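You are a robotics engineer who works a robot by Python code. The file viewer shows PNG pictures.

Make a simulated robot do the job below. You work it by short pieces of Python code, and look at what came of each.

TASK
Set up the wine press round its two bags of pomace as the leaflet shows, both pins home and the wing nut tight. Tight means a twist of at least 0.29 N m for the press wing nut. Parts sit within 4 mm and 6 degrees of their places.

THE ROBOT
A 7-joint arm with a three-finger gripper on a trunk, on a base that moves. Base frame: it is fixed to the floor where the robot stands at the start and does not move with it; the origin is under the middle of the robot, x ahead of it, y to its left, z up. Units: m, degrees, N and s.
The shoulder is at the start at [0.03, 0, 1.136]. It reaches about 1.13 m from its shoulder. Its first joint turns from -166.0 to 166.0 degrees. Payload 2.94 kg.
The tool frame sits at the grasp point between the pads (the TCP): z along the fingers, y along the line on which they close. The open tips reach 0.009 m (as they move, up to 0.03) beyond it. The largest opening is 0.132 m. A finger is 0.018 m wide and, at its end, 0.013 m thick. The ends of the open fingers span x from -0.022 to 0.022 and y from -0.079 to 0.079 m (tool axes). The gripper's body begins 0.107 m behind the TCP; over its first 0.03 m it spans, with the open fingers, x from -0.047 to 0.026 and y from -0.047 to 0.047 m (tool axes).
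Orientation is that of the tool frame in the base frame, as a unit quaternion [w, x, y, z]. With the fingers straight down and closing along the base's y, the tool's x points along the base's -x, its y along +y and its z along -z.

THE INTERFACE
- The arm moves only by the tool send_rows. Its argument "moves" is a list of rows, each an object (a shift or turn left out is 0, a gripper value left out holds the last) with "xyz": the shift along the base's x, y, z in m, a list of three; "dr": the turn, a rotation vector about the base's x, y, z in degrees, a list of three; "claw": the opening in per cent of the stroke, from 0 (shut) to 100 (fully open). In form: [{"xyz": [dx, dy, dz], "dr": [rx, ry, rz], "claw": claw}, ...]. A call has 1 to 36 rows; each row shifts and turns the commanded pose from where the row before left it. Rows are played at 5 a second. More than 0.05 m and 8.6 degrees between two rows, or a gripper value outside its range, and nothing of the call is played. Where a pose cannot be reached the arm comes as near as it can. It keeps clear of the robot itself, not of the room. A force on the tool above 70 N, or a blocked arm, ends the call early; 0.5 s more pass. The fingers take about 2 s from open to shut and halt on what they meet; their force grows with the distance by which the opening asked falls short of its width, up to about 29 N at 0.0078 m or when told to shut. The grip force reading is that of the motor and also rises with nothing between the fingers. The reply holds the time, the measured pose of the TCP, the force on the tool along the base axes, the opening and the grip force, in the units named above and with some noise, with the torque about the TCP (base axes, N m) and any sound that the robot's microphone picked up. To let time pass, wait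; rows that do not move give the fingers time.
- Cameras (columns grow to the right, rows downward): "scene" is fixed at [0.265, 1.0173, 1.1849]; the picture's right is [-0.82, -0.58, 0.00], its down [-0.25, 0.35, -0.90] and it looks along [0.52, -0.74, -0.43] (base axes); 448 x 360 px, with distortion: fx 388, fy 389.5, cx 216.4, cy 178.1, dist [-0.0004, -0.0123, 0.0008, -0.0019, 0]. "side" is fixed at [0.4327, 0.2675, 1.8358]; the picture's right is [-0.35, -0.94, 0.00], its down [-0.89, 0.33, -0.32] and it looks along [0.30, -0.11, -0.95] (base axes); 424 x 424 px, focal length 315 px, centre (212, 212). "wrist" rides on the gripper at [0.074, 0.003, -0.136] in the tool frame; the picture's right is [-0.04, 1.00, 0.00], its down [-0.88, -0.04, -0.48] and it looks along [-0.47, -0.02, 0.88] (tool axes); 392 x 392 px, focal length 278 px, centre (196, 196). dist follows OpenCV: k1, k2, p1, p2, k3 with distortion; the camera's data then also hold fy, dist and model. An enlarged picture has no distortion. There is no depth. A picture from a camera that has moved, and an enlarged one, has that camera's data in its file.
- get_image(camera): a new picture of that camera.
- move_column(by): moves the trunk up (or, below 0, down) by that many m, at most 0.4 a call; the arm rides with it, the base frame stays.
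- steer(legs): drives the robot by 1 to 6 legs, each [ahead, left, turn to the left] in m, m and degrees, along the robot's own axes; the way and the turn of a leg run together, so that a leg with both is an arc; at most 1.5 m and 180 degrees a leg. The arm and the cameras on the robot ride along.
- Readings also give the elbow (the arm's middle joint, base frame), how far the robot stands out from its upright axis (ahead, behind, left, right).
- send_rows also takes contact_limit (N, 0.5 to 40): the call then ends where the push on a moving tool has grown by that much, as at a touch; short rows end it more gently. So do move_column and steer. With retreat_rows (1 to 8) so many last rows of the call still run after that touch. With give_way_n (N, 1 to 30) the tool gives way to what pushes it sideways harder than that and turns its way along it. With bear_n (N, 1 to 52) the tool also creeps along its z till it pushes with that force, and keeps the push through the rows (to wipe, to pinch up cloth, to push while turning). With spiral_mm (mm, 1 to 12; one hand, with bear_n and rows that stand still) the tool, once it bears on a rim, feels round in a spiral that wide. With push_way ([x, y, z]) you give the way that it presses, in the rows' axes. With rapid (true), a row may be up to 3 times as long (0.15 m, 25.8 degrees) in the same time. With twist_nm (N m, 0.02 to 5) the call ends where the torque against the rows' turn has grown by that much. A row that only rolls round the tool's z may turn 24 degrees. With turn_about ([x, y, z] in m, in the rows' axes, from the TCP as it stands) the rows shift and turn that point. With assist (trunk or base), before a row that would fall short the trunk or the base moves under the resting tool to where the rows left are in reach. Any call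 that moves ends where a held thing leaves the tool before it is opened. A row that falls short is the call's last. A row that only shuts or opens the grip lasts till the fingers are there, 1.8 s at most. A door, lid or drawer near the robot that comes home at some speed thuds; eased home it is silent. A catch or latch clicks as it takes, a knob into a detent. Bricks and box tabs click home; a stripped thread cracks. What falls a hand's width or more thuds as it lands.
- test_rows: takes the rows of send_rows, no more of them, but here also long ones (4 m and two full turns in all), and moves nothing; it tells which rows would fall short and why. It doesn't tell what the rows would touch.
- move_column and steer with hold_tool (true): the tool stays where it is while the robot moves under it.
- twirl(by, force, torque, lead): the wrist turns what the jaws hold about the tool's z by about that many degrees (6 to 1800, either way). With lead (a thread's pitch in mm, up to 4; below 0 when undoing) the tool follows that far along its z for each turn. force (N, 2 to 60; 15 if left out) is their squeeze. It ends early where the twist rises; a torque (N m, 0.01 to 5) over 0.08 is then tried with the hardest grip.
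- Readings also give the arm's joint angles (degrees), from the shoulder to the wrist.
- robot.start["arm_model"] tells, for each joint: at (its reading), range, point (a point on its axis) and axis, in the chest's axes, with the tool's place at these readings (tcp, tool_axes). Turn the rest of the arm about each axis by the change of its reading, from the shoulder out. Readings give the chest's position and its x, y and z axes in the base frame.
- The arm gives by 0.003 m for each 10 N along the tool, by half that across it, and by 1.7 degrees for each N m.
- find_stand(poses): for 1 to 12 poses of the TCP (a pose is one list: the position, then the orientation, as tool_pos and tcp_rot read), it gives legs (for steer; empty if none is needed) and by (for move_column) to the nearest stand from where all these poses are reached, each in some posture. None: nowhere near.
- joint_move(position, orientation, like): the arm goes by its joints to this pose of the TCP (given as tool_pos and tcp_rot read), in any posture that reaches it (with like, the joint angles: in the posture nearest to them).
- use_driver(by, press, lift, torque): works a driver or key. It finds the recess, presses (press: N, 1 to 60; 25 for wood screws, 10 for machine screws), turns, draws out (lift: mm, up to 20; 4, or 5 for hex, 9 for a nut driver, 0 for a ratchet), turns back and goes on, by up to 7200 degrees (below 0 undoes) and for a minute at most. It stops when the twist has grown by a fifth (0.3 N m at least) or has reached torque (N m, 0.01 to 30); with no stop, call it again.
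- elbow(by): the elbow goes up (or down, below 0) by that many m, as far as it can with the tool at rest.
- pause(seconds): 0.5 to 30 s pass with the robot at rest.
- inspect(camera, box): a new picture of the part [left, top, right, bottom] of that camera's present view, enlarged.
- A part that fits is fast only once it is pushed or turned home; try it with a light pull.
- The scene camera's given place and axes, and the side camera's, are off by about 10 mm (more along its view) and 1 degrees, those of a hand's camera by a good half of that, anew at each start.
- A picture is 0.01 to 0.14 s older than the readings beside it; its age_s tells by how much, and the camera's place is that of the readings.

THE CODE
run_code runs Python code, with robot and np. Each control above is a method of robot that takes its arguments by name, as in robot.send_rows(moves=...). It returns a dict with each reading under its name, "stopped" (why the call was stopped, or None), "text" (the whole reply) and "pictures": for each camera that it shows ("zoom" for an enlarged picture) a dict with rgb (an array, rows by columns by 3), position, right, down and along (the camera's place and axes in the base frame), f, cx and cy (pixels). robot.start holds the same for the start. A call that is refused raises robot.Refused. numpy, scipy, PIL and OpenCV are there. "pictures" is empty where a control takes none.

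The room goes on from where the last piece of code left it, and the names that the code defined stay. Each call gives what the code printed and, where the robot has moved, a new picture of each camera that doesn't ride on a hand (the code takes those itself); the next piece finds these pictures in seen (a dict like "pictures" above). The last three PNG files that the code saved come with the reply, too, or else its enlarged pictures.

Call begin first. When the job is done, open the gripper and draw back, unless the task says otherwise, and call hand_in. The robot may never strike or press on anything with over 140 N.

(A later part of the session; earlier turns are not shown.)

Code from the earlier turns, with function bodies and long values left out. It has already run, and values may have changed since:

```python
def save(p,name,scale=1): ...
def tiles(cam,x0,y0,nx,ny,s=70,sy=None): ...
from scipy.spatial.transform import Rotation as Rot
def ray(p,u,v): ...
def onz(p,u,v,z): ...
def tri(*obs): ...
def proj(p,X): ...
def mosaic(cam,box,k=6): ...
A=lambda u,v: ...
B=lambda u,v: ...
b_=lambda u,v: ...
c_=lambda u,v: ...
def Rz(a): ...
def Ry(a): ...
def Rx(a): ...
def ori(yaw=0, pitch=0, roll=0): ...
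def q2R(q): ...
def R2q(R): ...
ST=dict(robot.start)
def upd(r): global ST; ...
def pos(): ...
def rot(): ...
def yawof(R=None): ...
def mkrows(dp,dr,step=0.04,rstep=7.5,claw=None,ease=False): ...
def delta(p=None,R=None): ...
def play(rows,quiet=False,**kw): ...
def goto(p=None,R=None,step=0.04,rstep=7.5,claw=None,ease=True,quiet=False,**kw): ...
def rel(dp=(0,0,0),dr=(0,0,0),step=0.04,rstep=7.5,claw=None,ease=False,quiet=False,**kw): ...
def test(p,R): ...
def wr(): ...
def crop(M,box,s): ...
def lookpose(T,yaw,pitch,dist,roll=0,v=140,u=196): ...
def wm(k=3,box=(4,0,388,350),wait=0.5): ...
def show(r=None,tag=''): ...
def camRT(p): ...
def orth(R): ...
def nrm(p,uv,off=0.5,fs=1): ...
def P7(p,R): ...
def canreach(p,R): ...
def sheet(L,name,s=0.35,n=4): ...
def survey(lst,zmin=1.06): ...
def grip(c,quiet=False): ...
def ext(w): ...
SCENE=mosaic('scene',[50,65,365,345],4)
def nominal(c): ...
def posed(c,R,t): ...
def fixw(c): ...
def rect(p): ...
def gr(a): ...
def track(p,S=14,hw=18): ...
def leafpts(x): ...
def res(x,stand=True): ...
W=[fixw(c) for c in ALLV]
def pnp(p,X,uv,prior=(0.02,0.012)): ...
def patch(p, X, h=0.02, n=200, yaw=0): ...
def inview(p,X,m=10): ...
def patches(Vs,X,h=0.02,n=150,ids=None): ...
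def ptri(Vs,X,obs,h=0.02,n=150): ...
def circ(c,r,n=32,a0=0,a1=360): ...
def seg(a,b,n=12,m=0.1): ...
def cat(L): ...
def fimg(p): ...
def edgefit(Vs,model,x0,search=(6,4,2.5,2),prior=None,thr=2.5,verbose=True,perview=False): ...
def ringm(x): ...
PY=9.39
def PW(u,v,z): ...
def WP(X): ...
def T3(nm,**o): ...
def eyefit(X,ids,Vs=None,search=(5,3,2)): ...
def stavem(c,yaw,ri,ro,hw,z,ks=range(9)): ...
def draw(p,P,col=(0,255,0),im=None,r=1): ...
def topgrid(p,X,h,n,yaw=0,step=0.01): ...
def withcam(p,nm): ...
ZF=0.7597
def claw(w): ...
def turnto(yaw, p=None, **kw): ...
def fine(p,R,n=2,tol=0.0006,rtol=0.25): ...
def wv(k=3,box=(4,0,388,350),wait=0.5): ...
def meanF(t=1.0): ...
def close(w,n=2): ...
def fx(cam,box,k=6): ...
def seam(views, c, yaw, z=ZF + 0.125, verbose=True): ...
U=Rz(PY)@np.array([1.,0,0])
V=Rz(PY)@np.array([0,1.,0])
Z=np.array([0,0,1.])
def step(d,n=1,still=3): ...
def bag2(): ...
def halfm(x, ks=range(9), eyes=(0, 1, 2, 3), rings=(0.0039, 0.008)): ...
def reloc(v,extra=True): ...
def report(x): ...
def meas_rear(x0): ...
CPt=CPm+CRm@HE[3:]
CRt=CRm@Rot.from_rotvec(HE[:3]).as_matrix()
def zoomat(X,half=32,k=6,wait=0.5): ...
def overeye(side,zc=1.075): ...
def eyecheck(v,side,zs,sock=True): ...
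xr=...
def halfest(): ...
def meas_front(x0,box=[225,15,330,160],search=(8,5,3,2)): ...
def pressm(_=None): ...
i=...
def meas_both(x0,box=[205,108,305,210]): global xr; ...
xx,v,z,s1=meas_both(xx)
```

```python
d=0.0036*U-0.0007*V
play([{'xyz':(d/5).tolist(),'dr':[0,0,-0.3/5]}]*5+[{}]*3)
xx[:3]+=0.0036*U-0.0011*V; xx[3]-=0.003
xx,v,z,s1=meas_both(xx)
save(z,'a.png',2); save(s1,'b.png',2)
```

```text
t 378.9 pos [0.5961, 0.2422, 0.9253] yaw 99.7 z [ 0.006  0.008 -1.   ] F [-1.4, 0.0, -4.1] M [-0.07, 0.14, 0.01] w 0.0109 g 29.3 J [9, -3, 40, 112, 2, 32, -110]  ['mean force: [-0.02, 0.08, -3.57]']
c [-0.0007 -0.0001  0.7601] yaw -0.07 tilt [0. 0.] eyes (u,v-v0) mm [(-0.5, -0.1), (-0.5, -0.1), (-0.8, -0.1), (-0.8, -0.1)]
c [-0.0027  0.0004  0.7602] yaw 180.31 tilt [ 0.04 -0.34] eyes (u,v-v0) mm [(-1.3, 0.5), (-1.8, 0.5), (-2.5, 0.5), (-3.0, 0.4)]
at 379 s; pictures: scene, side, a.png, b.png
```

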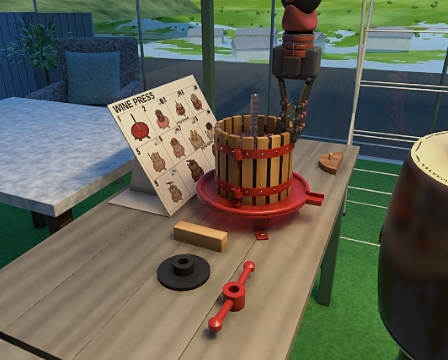

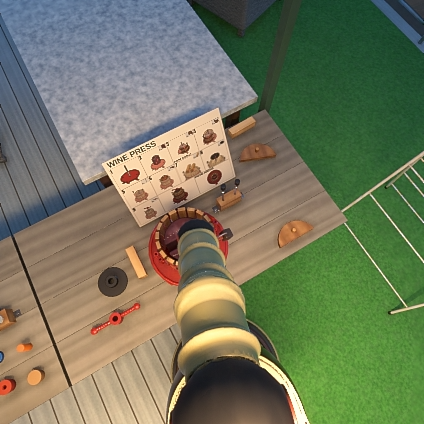

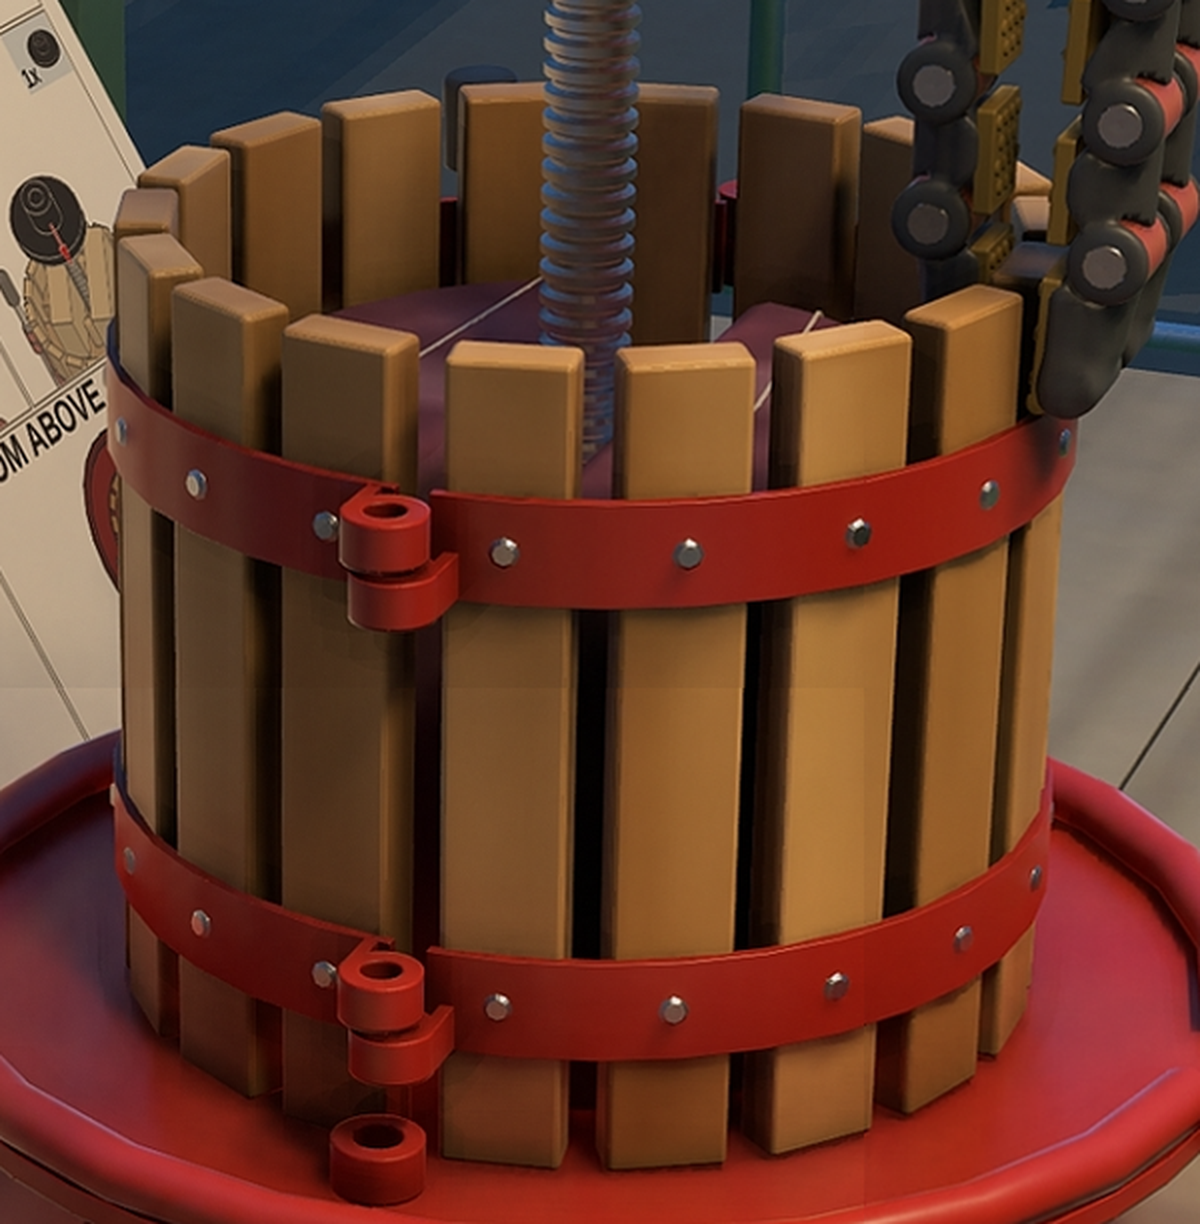

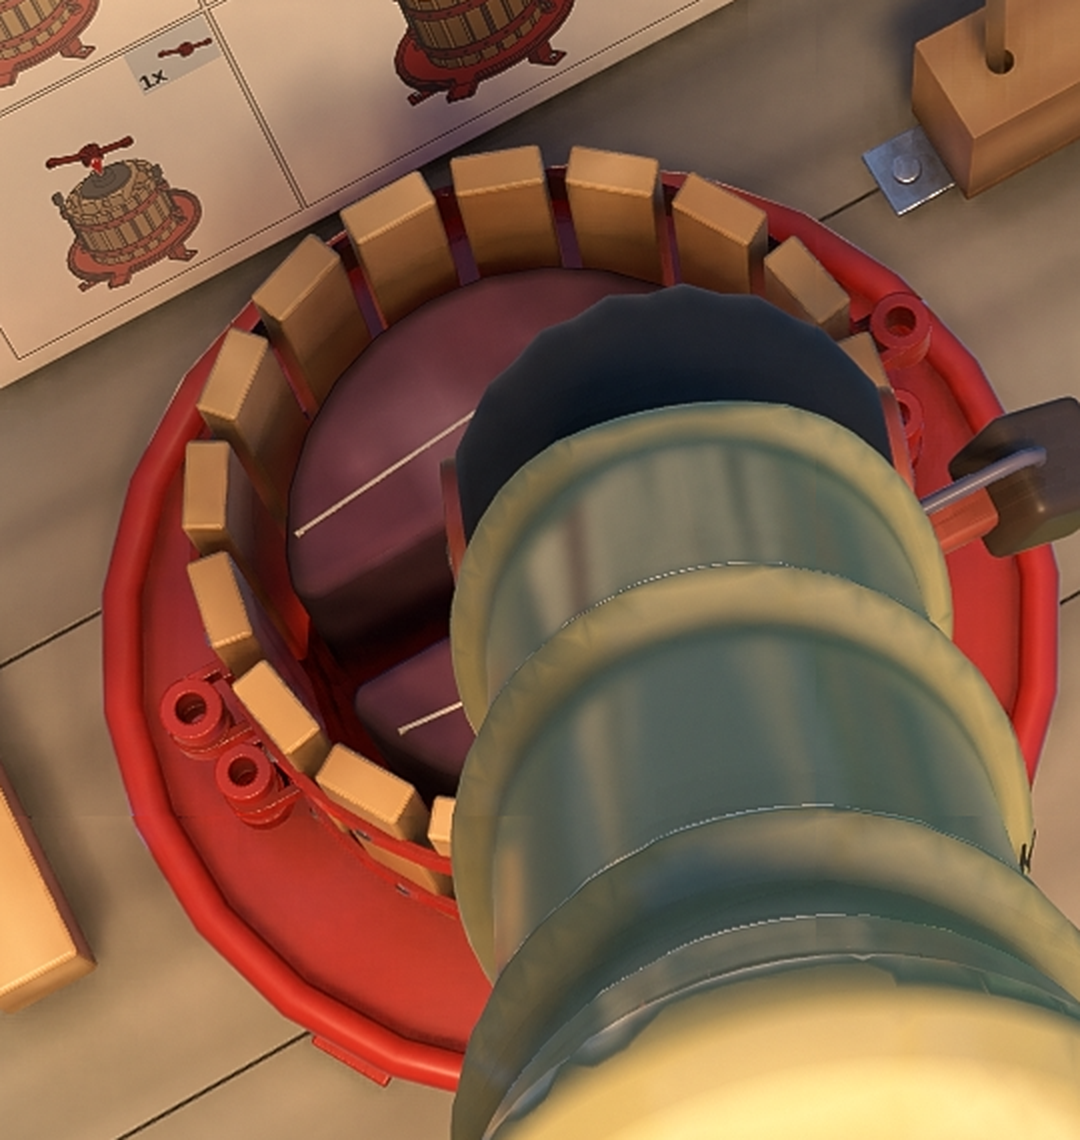

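```python
d=0.0017*U
play([{'xyz':(d/4).tolist(),'dr':[0,0,-0.4/4]}]*4+[{}]*3)
F=step(-0.0006*Z)
xx[:3]+=0.0017*U-0.0005*V; xx[3]-=0.004
xx,v,z,s1=meas_both(xx)
save(z,'a.png',2); save(s1,'b.png',2)
```

```text
t 380.9 pos [0.5975, 0.2431, 0.9256] yaw 99.1 z [ 0.008  0.003 -1.   ] F [0.2, 0.2, -2.2] M [0.0, 0.0, 0.0] w 0.0109 g 28.3 J [8, -3, 40, 112, 2, 32, -110]  ['mean force: [-0.86, -0.14, -1.87]']
[-0.0857  0.0004  0.9256] F(u,v,z) [-0.34 -0.11 -1.64] M [0.01 0.04 0.03]
c [-0.0006 -0.0001  0.7601] yaw -0.05 tilt [0. 0.] eyes (u,v-v0) mm [(-0.5, -0.1), (-0.5, -0.1), (-0.7, -0.1), (-0.7, -0.1)]
c [-0.0006 -0.0006  0.7598] yaw 179.97 tilt [ 0.14 -0.36] eyes (u,v-v0) mm [(0.2, -0.2), (-0.3, -0.5), (0.3, -0.3), (-0.3, -0.5)]
at 382 s; pictures: scene, side, a.png, b.png
```

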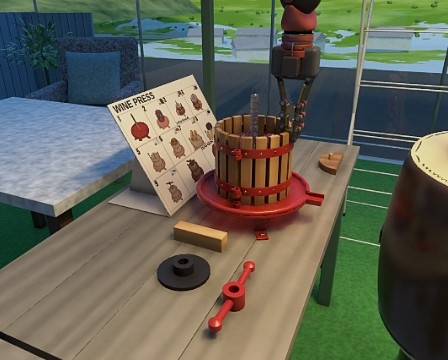

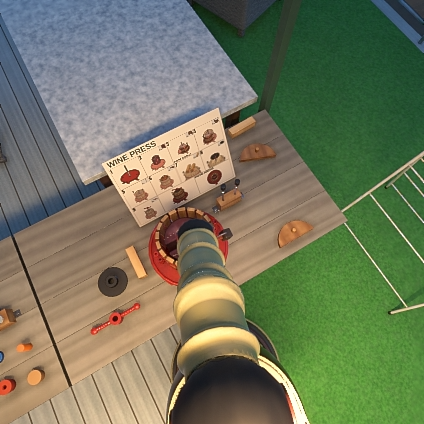

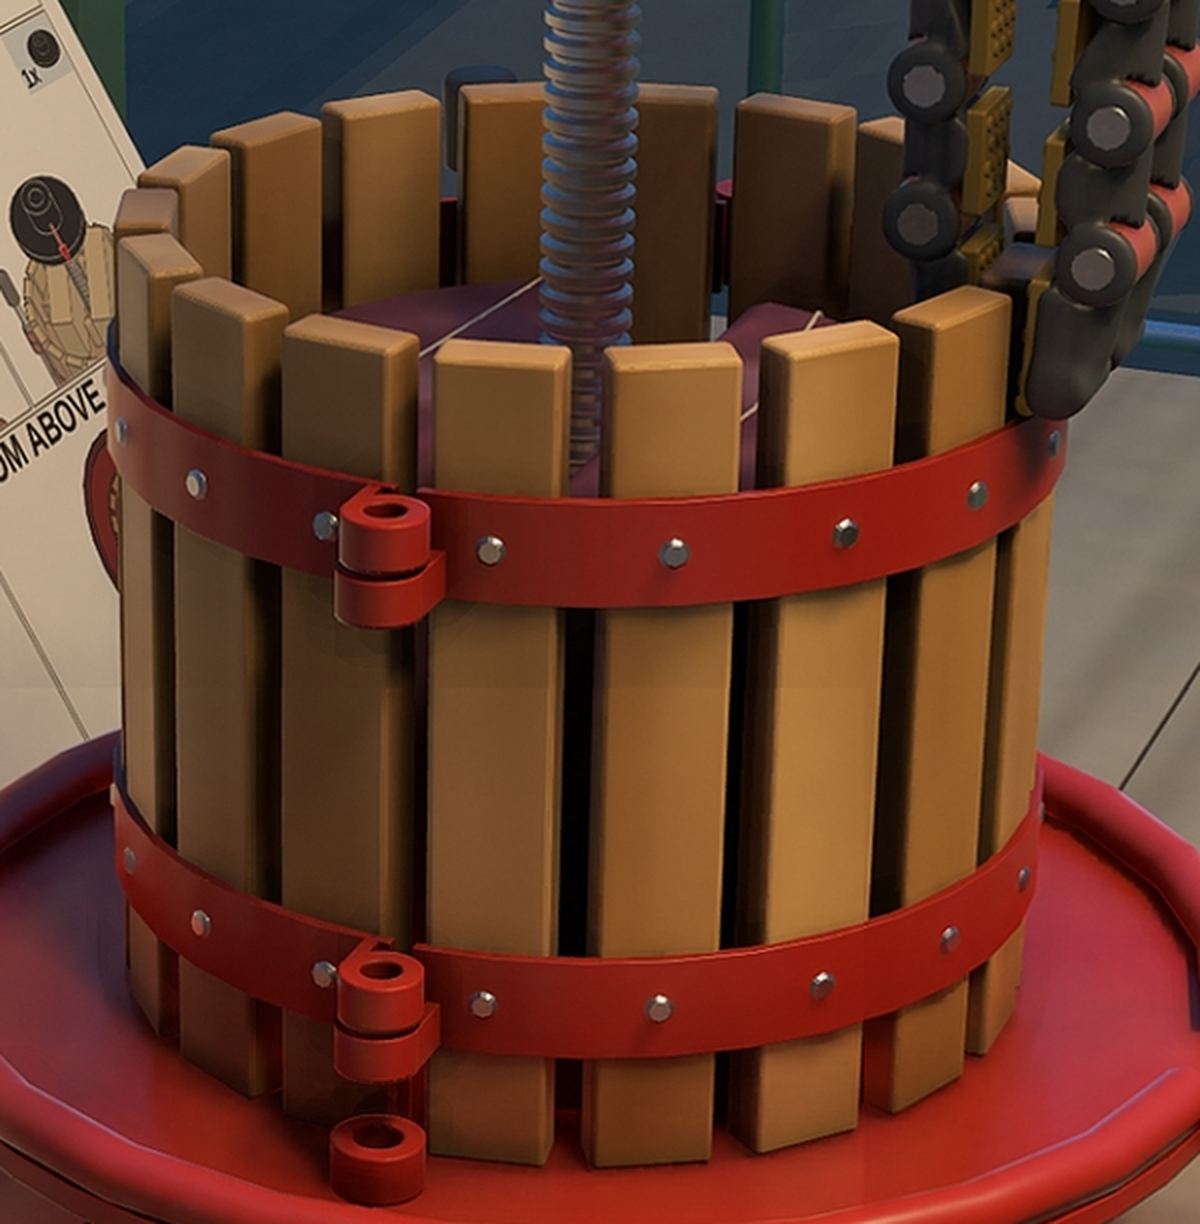

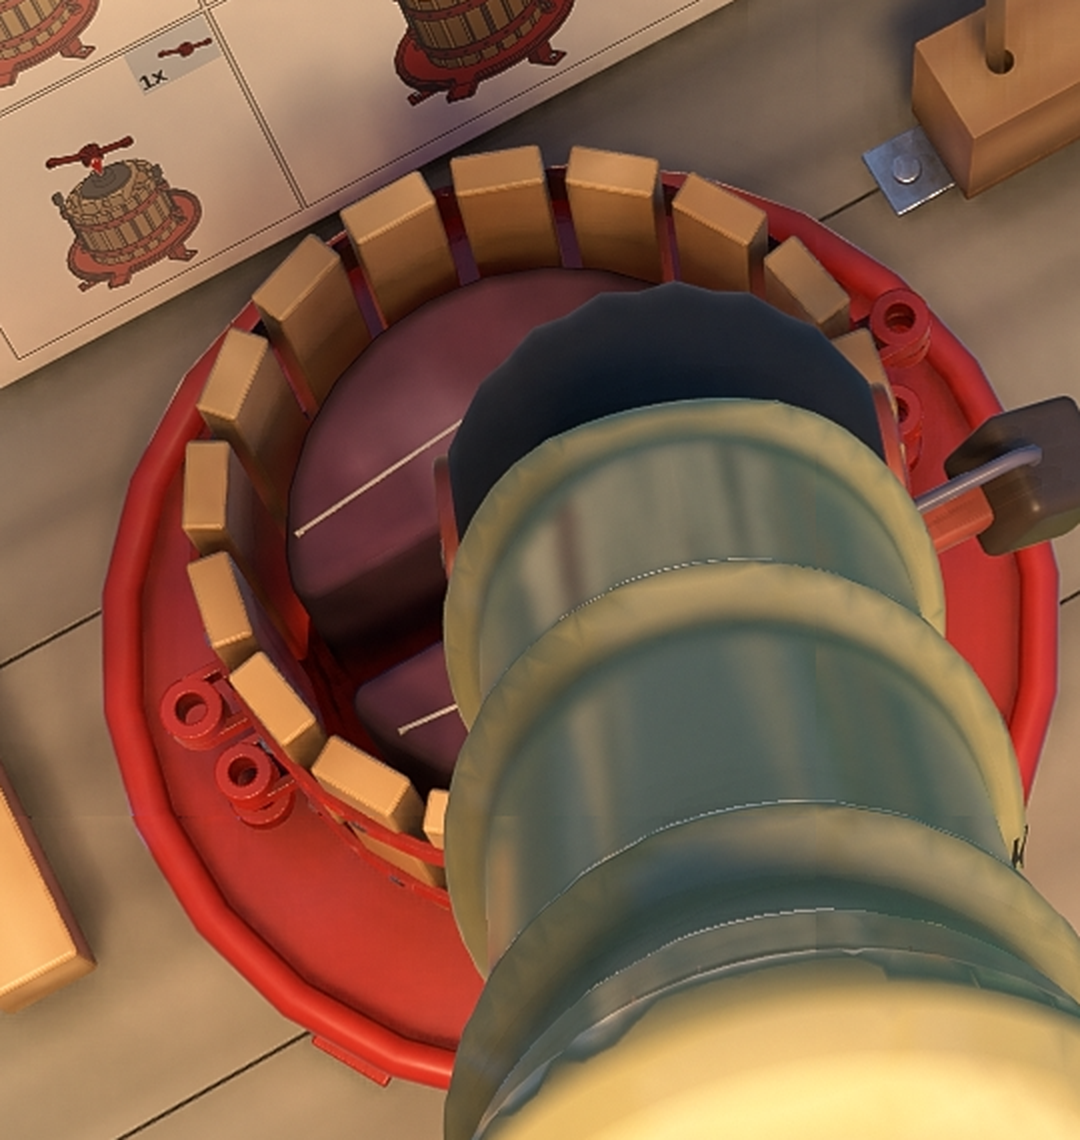

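```python
step(-0.0005*Z)
close(0.022)
rel([0,0,0.04],step=0.01)
rel([0,0,0.10],step=0.03)
vL=overeye(1)
goto([pos()[0],pos()[1],1.06],quiet=True); turnto(PY-90,PW(0,-0.15,1.06))
vR=overeye(-1)
for v,s_ in ((vL,1),(vR,-1)): print(WP(v['position']))
save(np.hstack([draw(v,np.vstack([circ(PW(0,0.104*s_,ZF+0.1337),0.008)[0]]),r=0.6) for v,s_ in ((vL,1),(vR,-1))]),'a.png',2)
z=fx('scene',[205,108,305,210],6); save(z,'b.png',1.5)
```

```text
[-0.0859  0.0001  0.9254] F(u,v,z) [-1.16  0.8   0.62] M [ 0.18  0.04 -0.02]
 t 384.8 pos [0.5973, 0.2426, 0.9263] yaw 99.2 z [ 0.015  0.008 -1.   ] F [-0.1, 0.2, 1.0] M [-0.02, -0.01, 0.04] w 0.0216 g 0.1 J [9, -4, 40, 112, 3, 32, -110]  ['mean force: [-0.1, 0.22, -0.61]']
 t 386.1 pos [0.5971, 0.2432, 0.9654] yaw 99.2 z [ 0.018  0.009 -1.   ] F [-0.5, 0.6, -0.3] M [0.04, 0.0, 0.01] w 0.0216 g 0.0 J [8, -6, 37, 113, 2, 37, -110]  
 t 387.4 pos [0.5974, 0.2426, 1.0641] yaw 99.2 z [ 0.008  0.009 -1.   ] F [-1.1, -0.1, 0.5] M [-0.04, 0.0, -0.02] w 0.0216 g 0.0 J [9, -12, 30, 112, 2, 51, -109]  
 t 391.8 pos [0.659, 0.4272, 0.9372] yaw 99.6 z [ 0.001  0.004 -1.   ] F [-0.2, 0.0, -1.0] M [0.02, -0.03, 0.0] w 0.0216 g 0.0 J [-15, 5, 36, 102, 2, 38, -86]  
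 t 399.8 pos [0.7039, 0.1097, 1.0596] yaw -80.6 z [ 0.007  0.002 -1.   ] F [-0.7, -0.1, -0.4] M [0.01, -0.02, 0.0] w 0.0216 g 0.0 J [21, 7, 26, 92, 1, 55, 60]  
 t 403.0 pos [0.7067, 0.0846, 0.9394] yaw -80.8 z [-0.004 -0.005 -1.   ] F [0.1, 0.2, 0.2] M [0.03, 0.03, 0.0] w 0.0216 g 0.1 J [23, 15, 32, 91, 1, 43, 58]  
[0.0019 0.1023 1.0745]
[ 0.0002 -0.1037  1.0766]
at 404 s; pictures: scene, side, a.png, b.png
```

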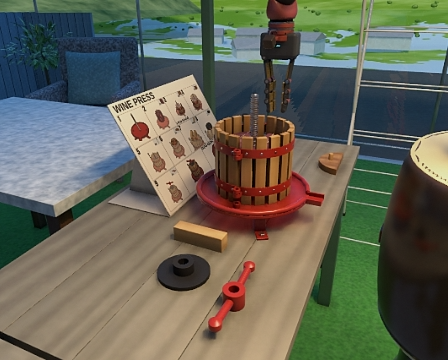

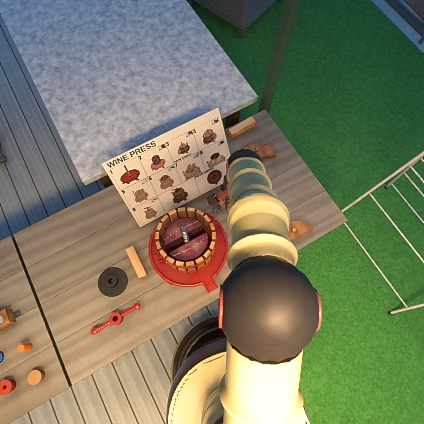

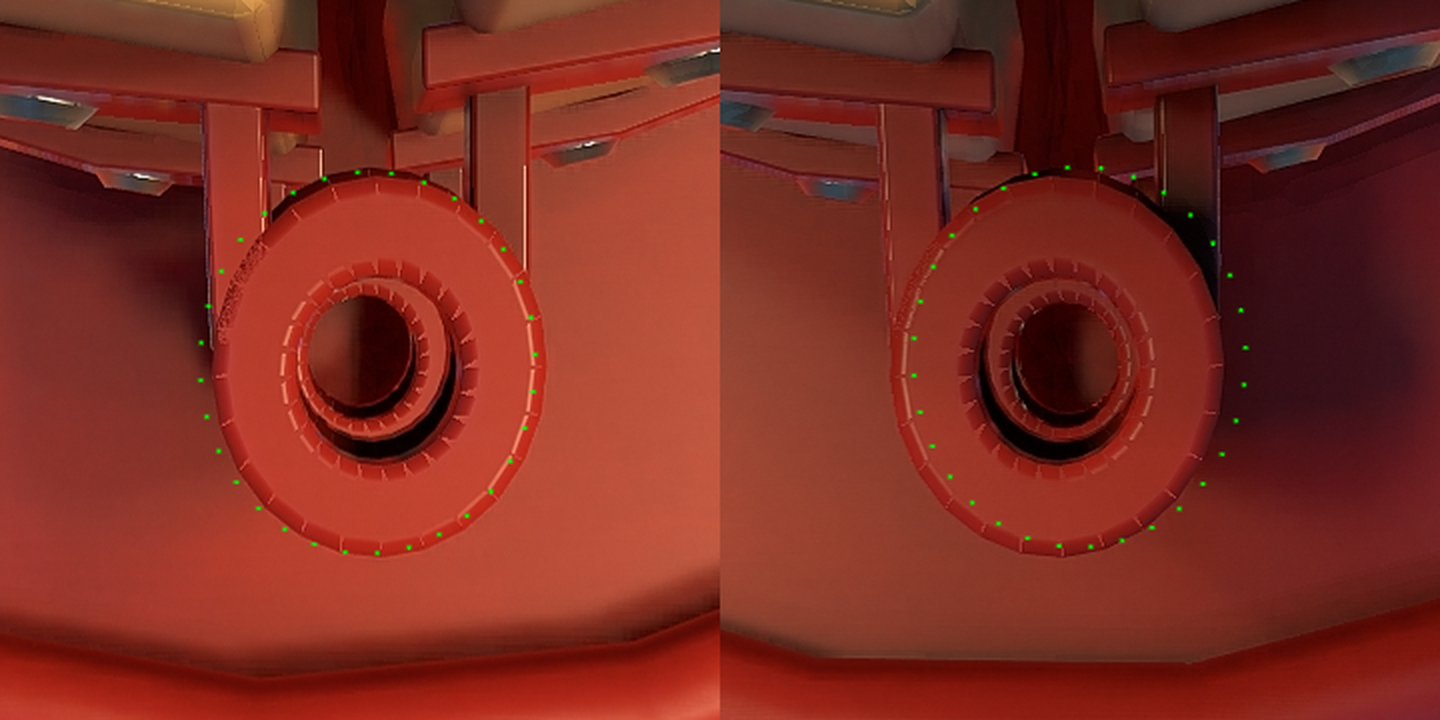

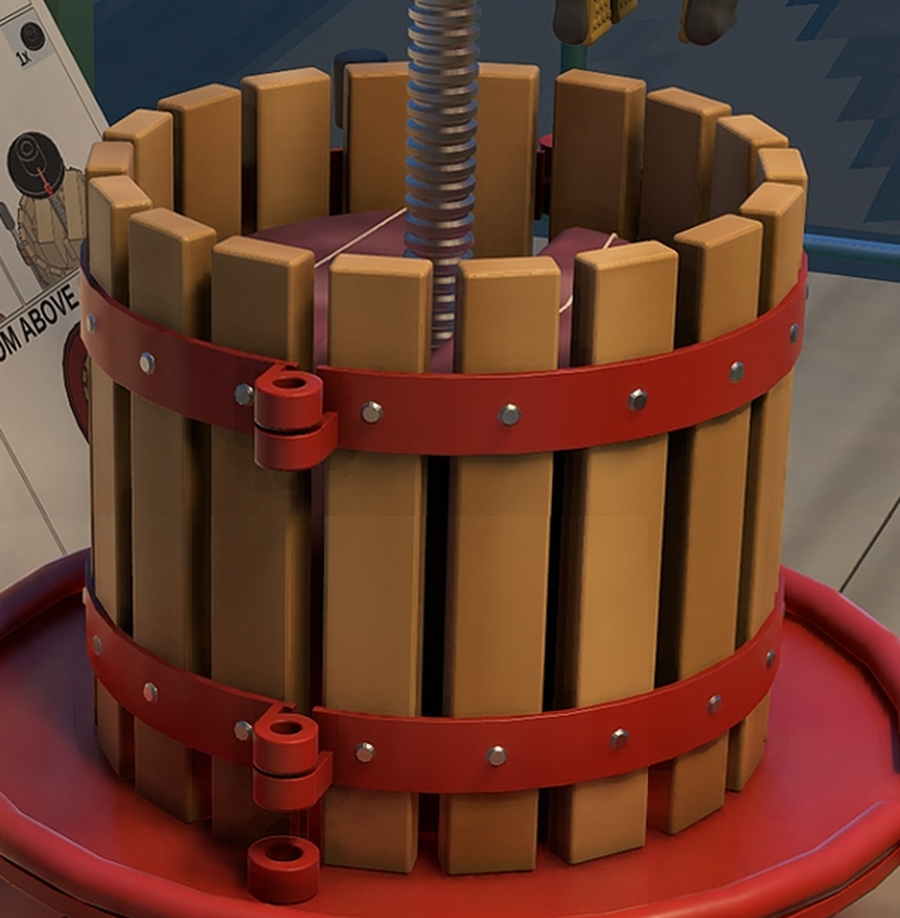

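```python
goto([pos()[0],pos()[1],1.0],quiet=True)
P,R=lookpose(PW(0.09,-0.22,0.83),PY,25,0.27,v=150); print(P)
goto([P[0],P[1],1.0],R,claw=100); goto(P,R,step=0.025)
pv1=reloc(wv(3))
save(pv1,'a.png')
```

```text
[0.7429 0.0437 0.9335]
 t 409.4 pos [0.7431, 0.0429, 0.9988] yaw 9.4 z [ 0.421  0.068 -0.904] F [-0.3, 0.3, 0.2] M [0.02, -0.02, -0.03] w 0.1319 g 0.0 J [32, 2, 42, 90, 34, 31, -68]  
 t 411.1 pos [0.7433, 0.0441, 0.9342] yaw 9.5 z [ 0.415  0.073 -0.907] F [0.1, 0.3, 0.1] M [-0.01, 0.01, -0.02] w 0.1319 g 0.1 J [32, 5, 48, 88, 41, 27, -76]  
reloc 70 [-0.01 -0.01 -0.02] [ 0.18 -0.15 -0.12]
at 412 s; pictures: scene, side, a.png
```

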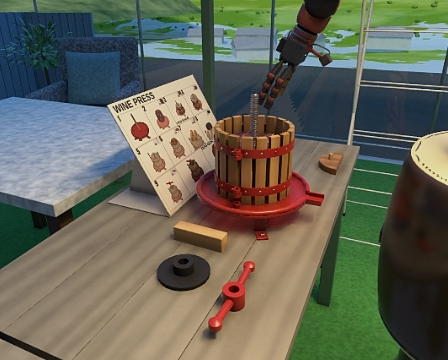

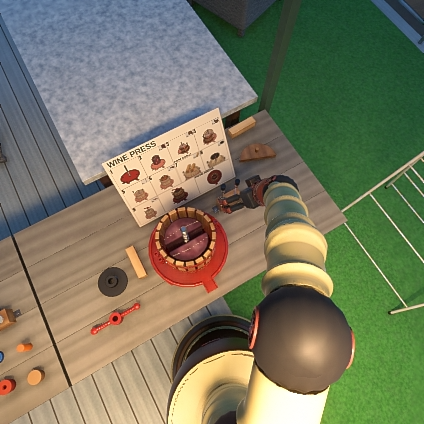

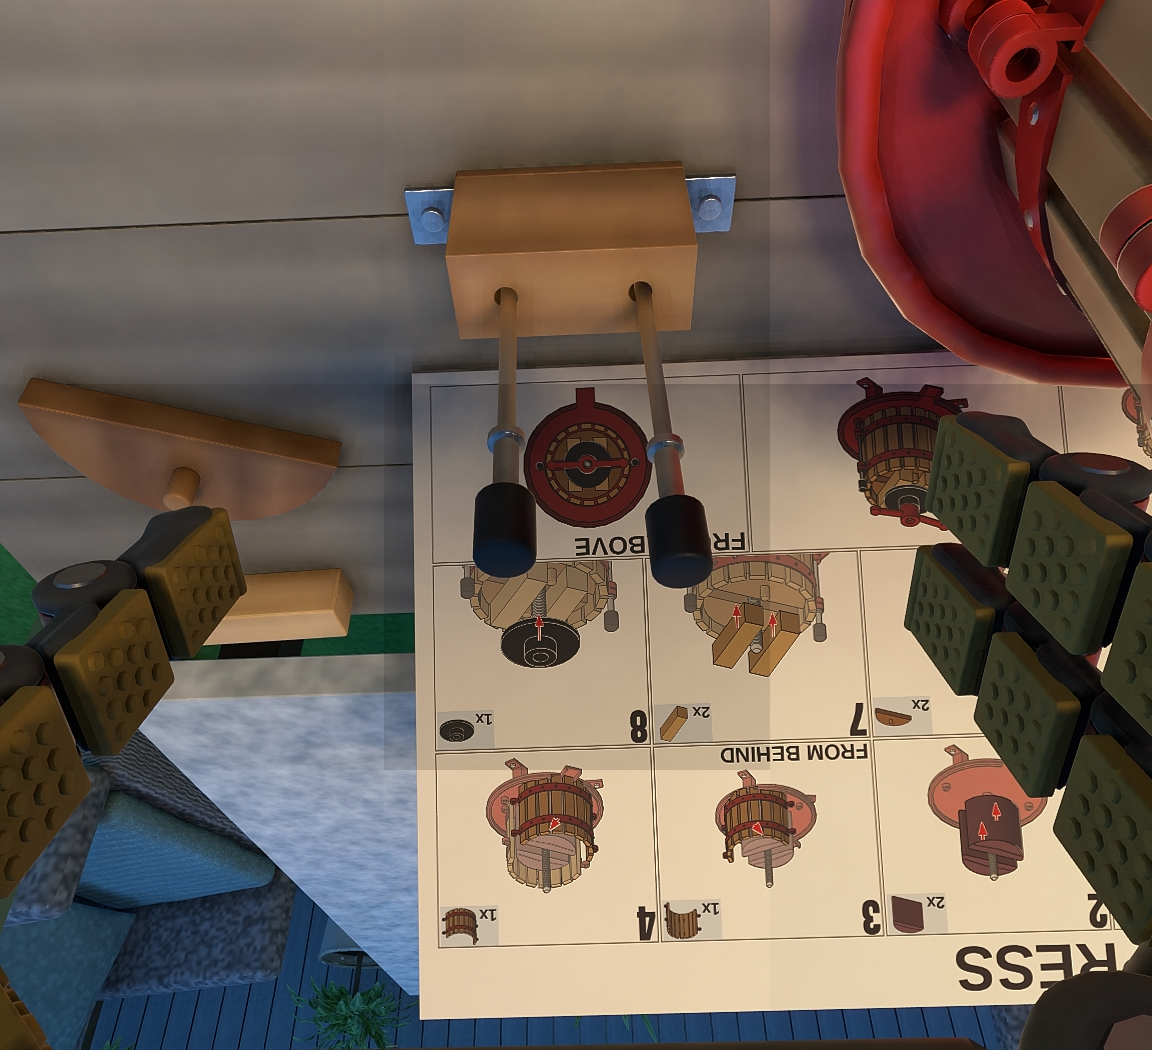

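```python
def sil(p,A,d,r,s0,s1,n=8):
    L=[]
    for sg in (1,-1):
        c=A+d*(s0+s1)/2; nn=np.cross(d,c-p['position']); nn/=np.linalg.norm(nn)
        L.append(seg(A+d*s0+sg*r*nn,A+d*s1+sg*r*nn,n,0))
    return cat(L)
def pinax(x):
    d=np.array([x[3],x[4],-1.]); return x[:3],d/np.linalg.norm(d)
def pinm(x,p,shaft=(0.06,0.115),knob=True,rs=0.003,rk=0.009):
    A,d=pinax(x); L=[sil(p,A,d,rs,*shaft,12)]
    if knob: L.append(sil(p,A,d,rk,0.004,0.02,5))
    return cat(L)
PV=[pv1,W[18],W[19],W[22],W[23],W[3],W[12]]
PIN={}
for nm,top,hole in (('R',[0.8045,0.0315,0.885],[0.8107,0.03,0.7598]),('L',[0.8058,0.0835,0.885],[0.8028,0.0792,0.7597])):
    top=np.array(top);d=(np.array(hole)-top)/0.125
    x=edgefit(PV,lambda x,k:pinm(x,PV[k],rs=x[5],rk=x[6]),np.r_[top,d[:2],0.003,0.009],search=(12,8,5,3,2),prior=[1,1,1e-6,1,1,1e-3,1e-3],perview=True); PIN[nm]=x; print(WP(x[:3]))
zp=withcam(SCENE,'scene')
def ticks(p,x,ss,r=0.0):
    A,d=pinax(x); return np.vstack([circ(A+d*s,rr,24)[0] for s,rr in ss])
ss=[(0,0.008),(0.024,0.009),(0.045,0.006),(0.048,0.006)]
im=draw(pv1,np.vstack([np.vstack([pinm(PIN[k],pv1)[0],ticks(pv1,PIN[k],ss)]) for k in PIN]),r=0.6)
save(crop(im,[420,250,760,620],3),'a.png')
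im=draw(zp,np.vstack([pinm(PIN['L'],zp)[0],ticks(zp,PIN['L'],ss)]),r=0.4); u,v=proj(zp,PIN['L'][:3])
save(crop(im,[u-50,v-20,u+50,v+190],5),'b.png')
```

```text
fit [ 0.8058  0.0332  0.885   0.0296 -0.0201  0.0029  0.0088] n 228 med px 0.24
[ 0.0855 -0.2407  0.885 ]
fit [ 0.8059  0.0837  0.885  -0.0178 -0.0266  0.0029  0.0087] n 228 med px 0.23
[ 0.0939 -0.1909  0.885 ]
at 412 s; pictures: a.png, b.png
```

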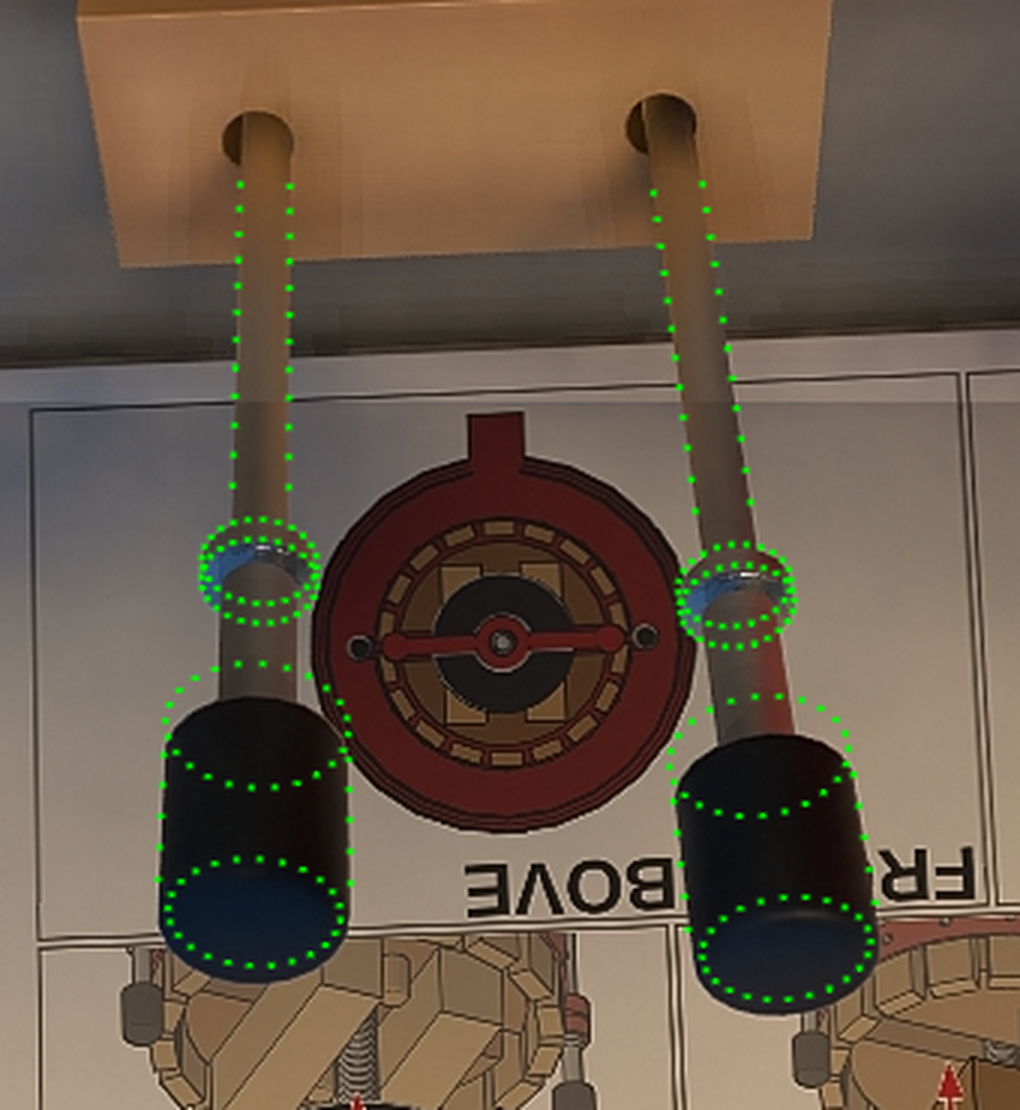

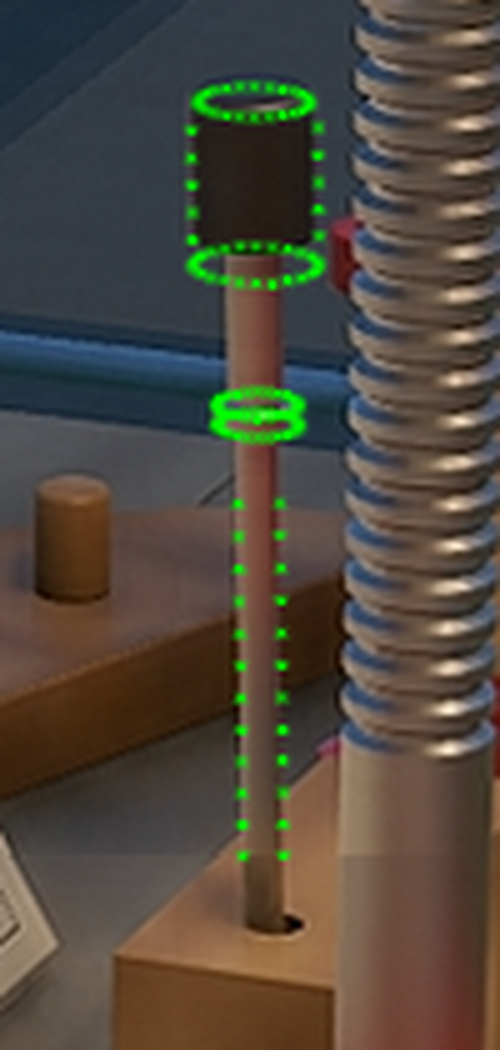

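```python
def align(R,d):
    z=R[:,2]; ax=np.cross(z,d); return Rot.from_rotvec(ax/np.linalg.norm(ax)*np.arcsin(np.linalg.norm(ax))).as_matrix()@R
A,d=pinax(PIN['R']); A=A-d*0.0015
goto([0.76,0.02,1.0],ori(PY),claw=claw(0.036))
turnto(PY+90,A-d*0.10)
Rp=align(ori(PY+90),d)
goto(A-d*0.045,Rp,step=0.02)
def toolcheck(X):
    v=wv(3); R,t=camRT(v); Rt=R@CRt.T; pt=t-Rt@CPt
    print('in tool frame mm',((X-pt)@Rt*1000).round(1)); return v,pt,Rt
v,pt,Rt=toolcheck(A); save(draw(v,np.vstack([pinm(PIN['R'],v)[0],circ(A,0.008)[0]]),r=1),'a.png')
```

```text
t 414.0 pos [0.7598, 0.0214, 0.9994] yaw 9.2 z [-0.004 -0.002 -1.   ] F [-0.1, 0.2, -0.6] M [-0.01, -0.01, 0.03] w 0.0362 g 0.1 J [26, 20, 28, 78, 1, 55, -36]  
 t 417.5 pos [0.8034, 0.0345, 0.988] yaw 99.7 z [ 0.006 -0.005 -1.   ] F [0.5, -0.3, 0.1] M [-0.03, 0.03, -0.02] w 0.0364 g 0.1 J [24, 25, 27, 72, 1, 56, -124]  
 t 419.2 pos [0.8029, 0.0346, 0.9301] yaw 99.3 z [ 0.029 -0.022 -0.999] F [-0.3, 0.8, 0.6] M [-0.02, -0.04, -0.02] w 0.0364 g 0.1 J [23, 27, 30, 74, 0, 48, -123]  
in tool frame mm [ 0.2 -0.3 44. ]
at 420 s; pictures: scene, side, a.png
```

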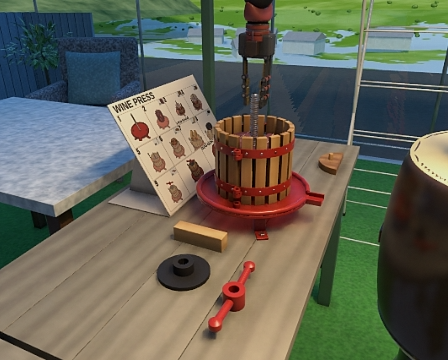

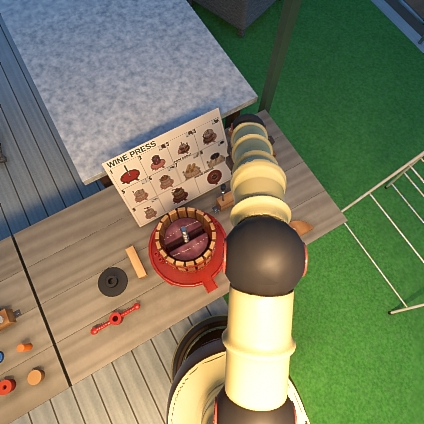

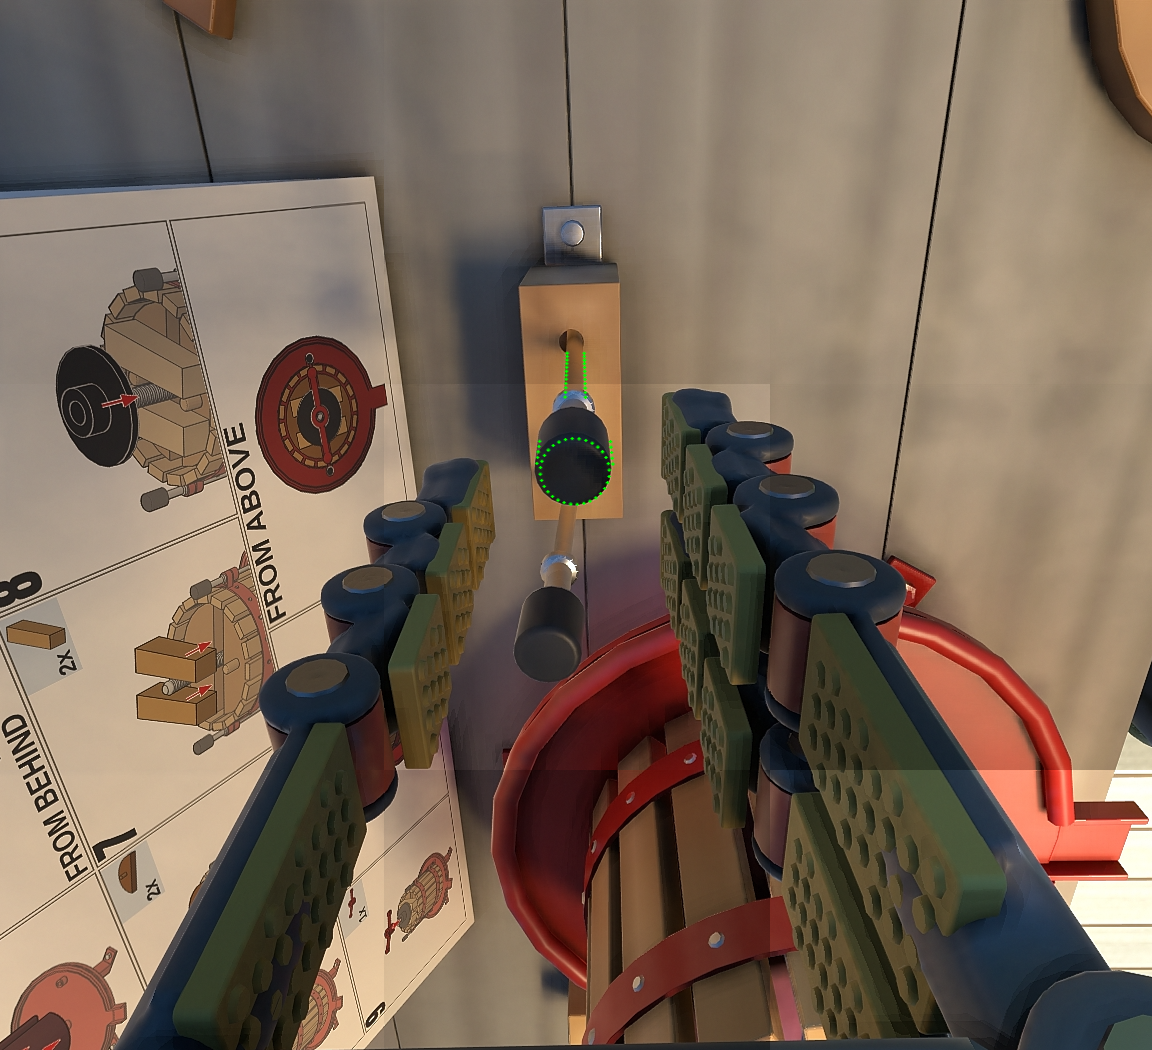

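```python
rel(d*0.0345,step=0.01,ease=True)
close(0.022); close(0.0); print(meanF(0.5),ST['moment'])
r=rel(-d*0.02,step=0.005); r=rel(-d*0.06,step=0.01)
print(meanF(0.5))
goto(PW(0.03,-0.21,1.11),ori(PY+90),step=0.025)
v=wv(3); z=fx('scene',[235,10,300,150],6)
save(v,'a.png'); save(z,'b.png',1.3)
```

```text
t 421.4 pos [0.8056, 0.0347, 0.896] yaw 99.3 z [ 0.029 -0.022 -0.999] F [0.0, 0.3, -1.0] M [-0.02, -0.01, -0.01] w 0.0361 g 0.1 J [23, 30, 30, 73, 1, 46, -123]  
 t 422.8 pos [0.8053, 0.0343, 0.8959] yaw 99.5 z [ 0.027 -0.02  -0.999] F [-0.4, 0.2, 0.8] M [0.02, 0.0, 0.0] w 0.0226 g 0.1 J [23, 30, 31, 73, 0, 46, -123]  ['mean force: [0.19, 0.11, 0.03]']
 t 424.4 pos [0.8051, 0.0347, 0.8955] yaw 99.4 z [ 0.03  -0.02  -0.999] F [0.1, -1.0, -0.1] M [0.04, -0.04, 0.0] w 0.0173 g 28.7 J [23, 30, 31, 73, 0, 45, -123]  ['mean force: [-0.21, -0.11, -0.06]']
[-0.05  0.43  0.16] [0.01, 0.04, 0.02]
 t 426.1 pos [0.8035, 0.034, 0.9152] yaw 99.4 z [ 0.03  -0.02  -0.999] F [0.1, 0.5, 0.0] M [0.0, 0.01, -0.02] w 0.0173 g 28.6 J [23, 28, 30, 73, 0, 47, -123]  
 t 427.7 pos [0.8024, 0.0365, 0.9761] yaw 99.4 z [ 0.03  -0.02  -0.999] F [0.7, 0.0, 0.4] M [-0.01, 0.01, -0.01] w 0.0168 g 29.0 J [23, 25, 28, 74, 0, 52, -123]  
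[-0.11  0.09 -0.05]
 t 430.3 pos [0.7458, 0.054, 1.1102] yaw 99.4 z [-0.003 -0.003 -1.   ] F [-0.4, 0.0, -1.0] M [0.0, -0.01, 0.02] w 0.0168 g 29.1 J [24, 13, 24, 79, 1, 65, -124]
at 431 s; pictures: scene, side, a.png, b.png
```

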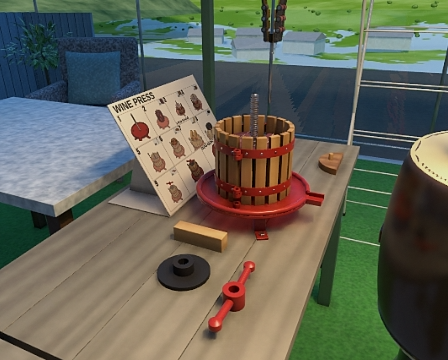

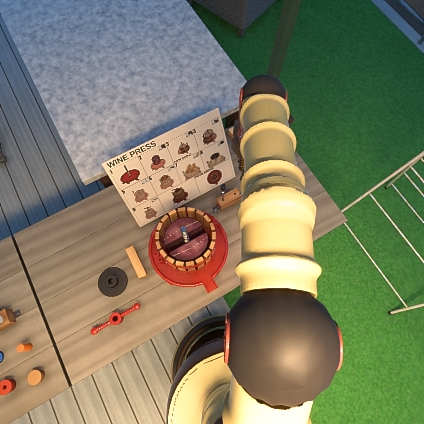

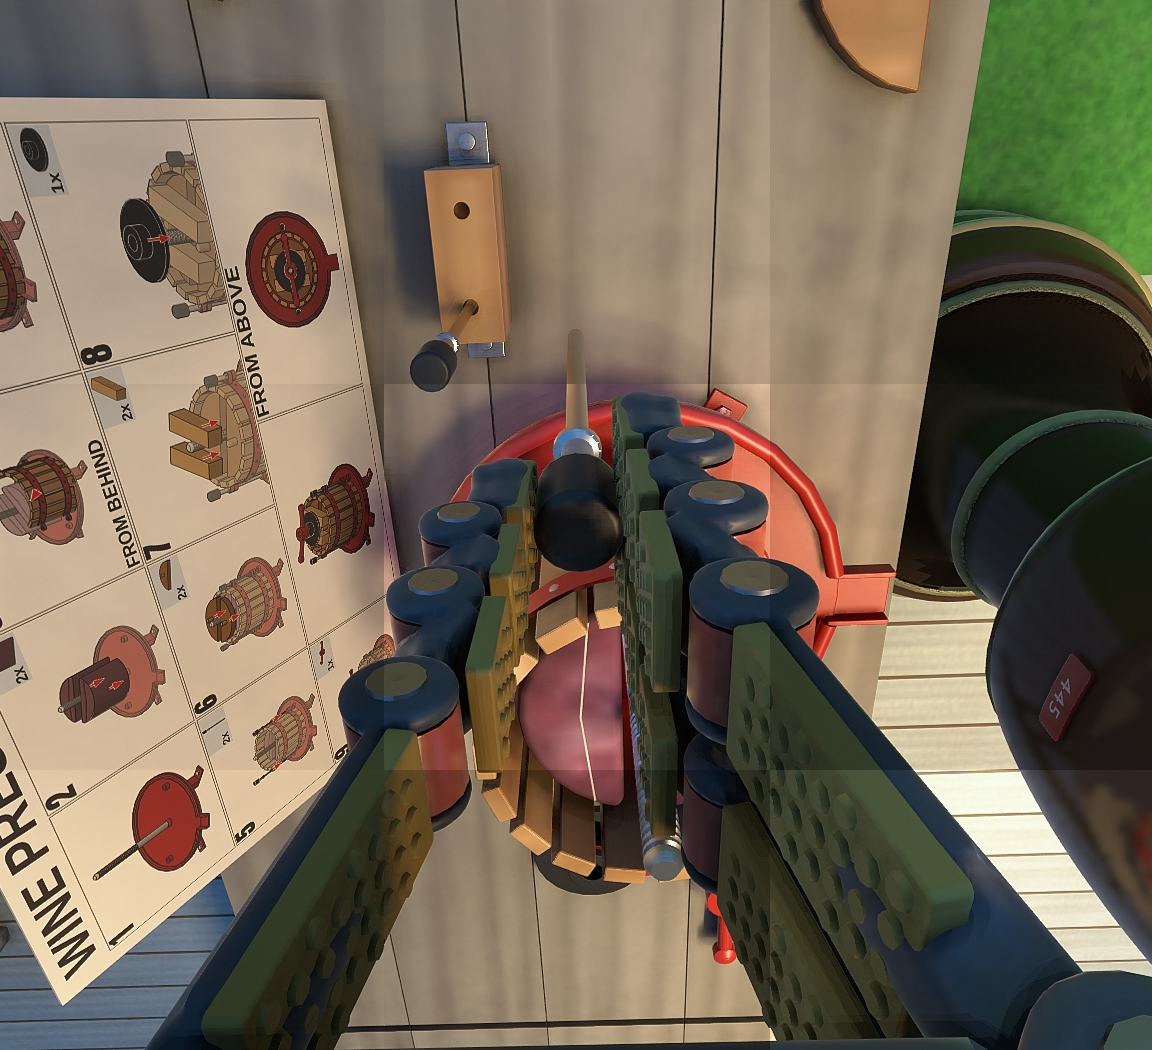

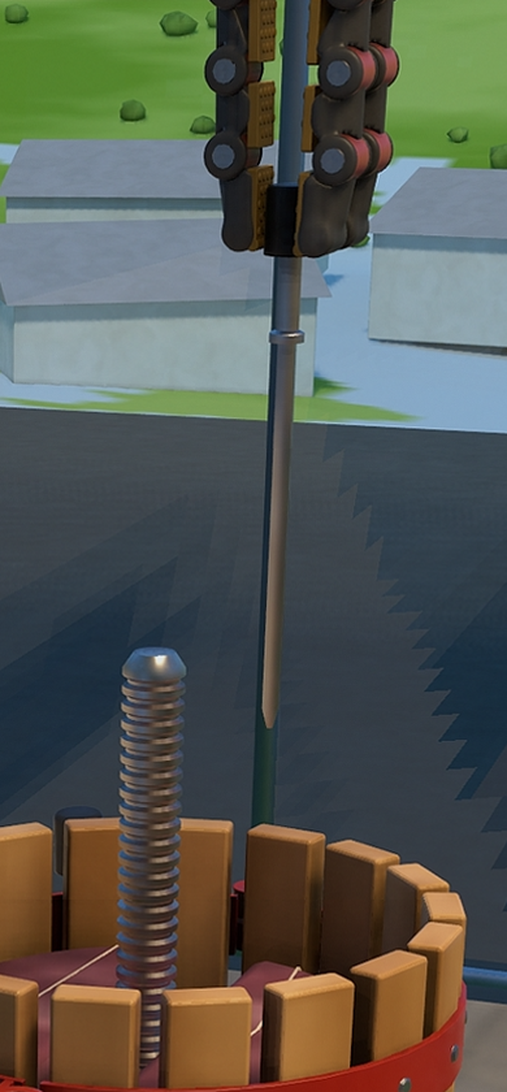

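```python
v=reloc(v)
def toolpose(v):
    R,t=camRT(v); Rt=R@CRt.T; return t-Rt@CPt,Rt
pt,Rt=toolpose(v)
tip,e=tri((v,575,329),(z,269/1.3,728/1.3)); print(tip,e,'tool',(tip-pt)@Rt)
top0=pt+Rt@[0,0.0005,0.0095]; dd=(tip-top0); dd/=-dd[2]
x=edgefit([v,z],lambda x,k:pinm(x,[v,z][k],shaft=(0.085,0.16) if k==0 else (0.06,0.16),knob=(k==0),rk=0.0088),np.r_[top0,dd[:2]],search=(5,3,2),prior=[0.001,0.001,1e-6,1,1],perview=True)
A,d=pinax(x); print('top',(A-pt)@Rt,'dir',d@Rt,'tip',(A+d*np.linalg.norm(tip-A)-pt)@Rt)
PT=(A+d*np.linalg.norm(tip-A)-pt)@Rt; PD=d@Rt
save(crop(draw(v,pinm(x,v,shaft=(0.085,0.16),rk=0.0088)[0],r=0.5),[500,300,660,600],3),'a.png');save(draw(z,pinm(x,z,shaft=(0.06,0.16))[0],r=0.5),'b.png',1.3)
```

```text
reloc 96 [ 0.03  0.05 -0.05] [0.23 0.01 0.05]
[0.7471 0.0514 0.9186] [0.0003, 0.0003] tool [ 0.0022 -0.001   0.1912]
fit [0.7461 0.0529 1.1004 0.001  0.0029] n 63 med px 0.24
top [0.0008 0.0004 0.0095] dir [-0.0042 -0.0056  1.    ] tip [ 0.0001 -0.0006  0.1912]
at 431 s; pictures: a.png, b.png
```

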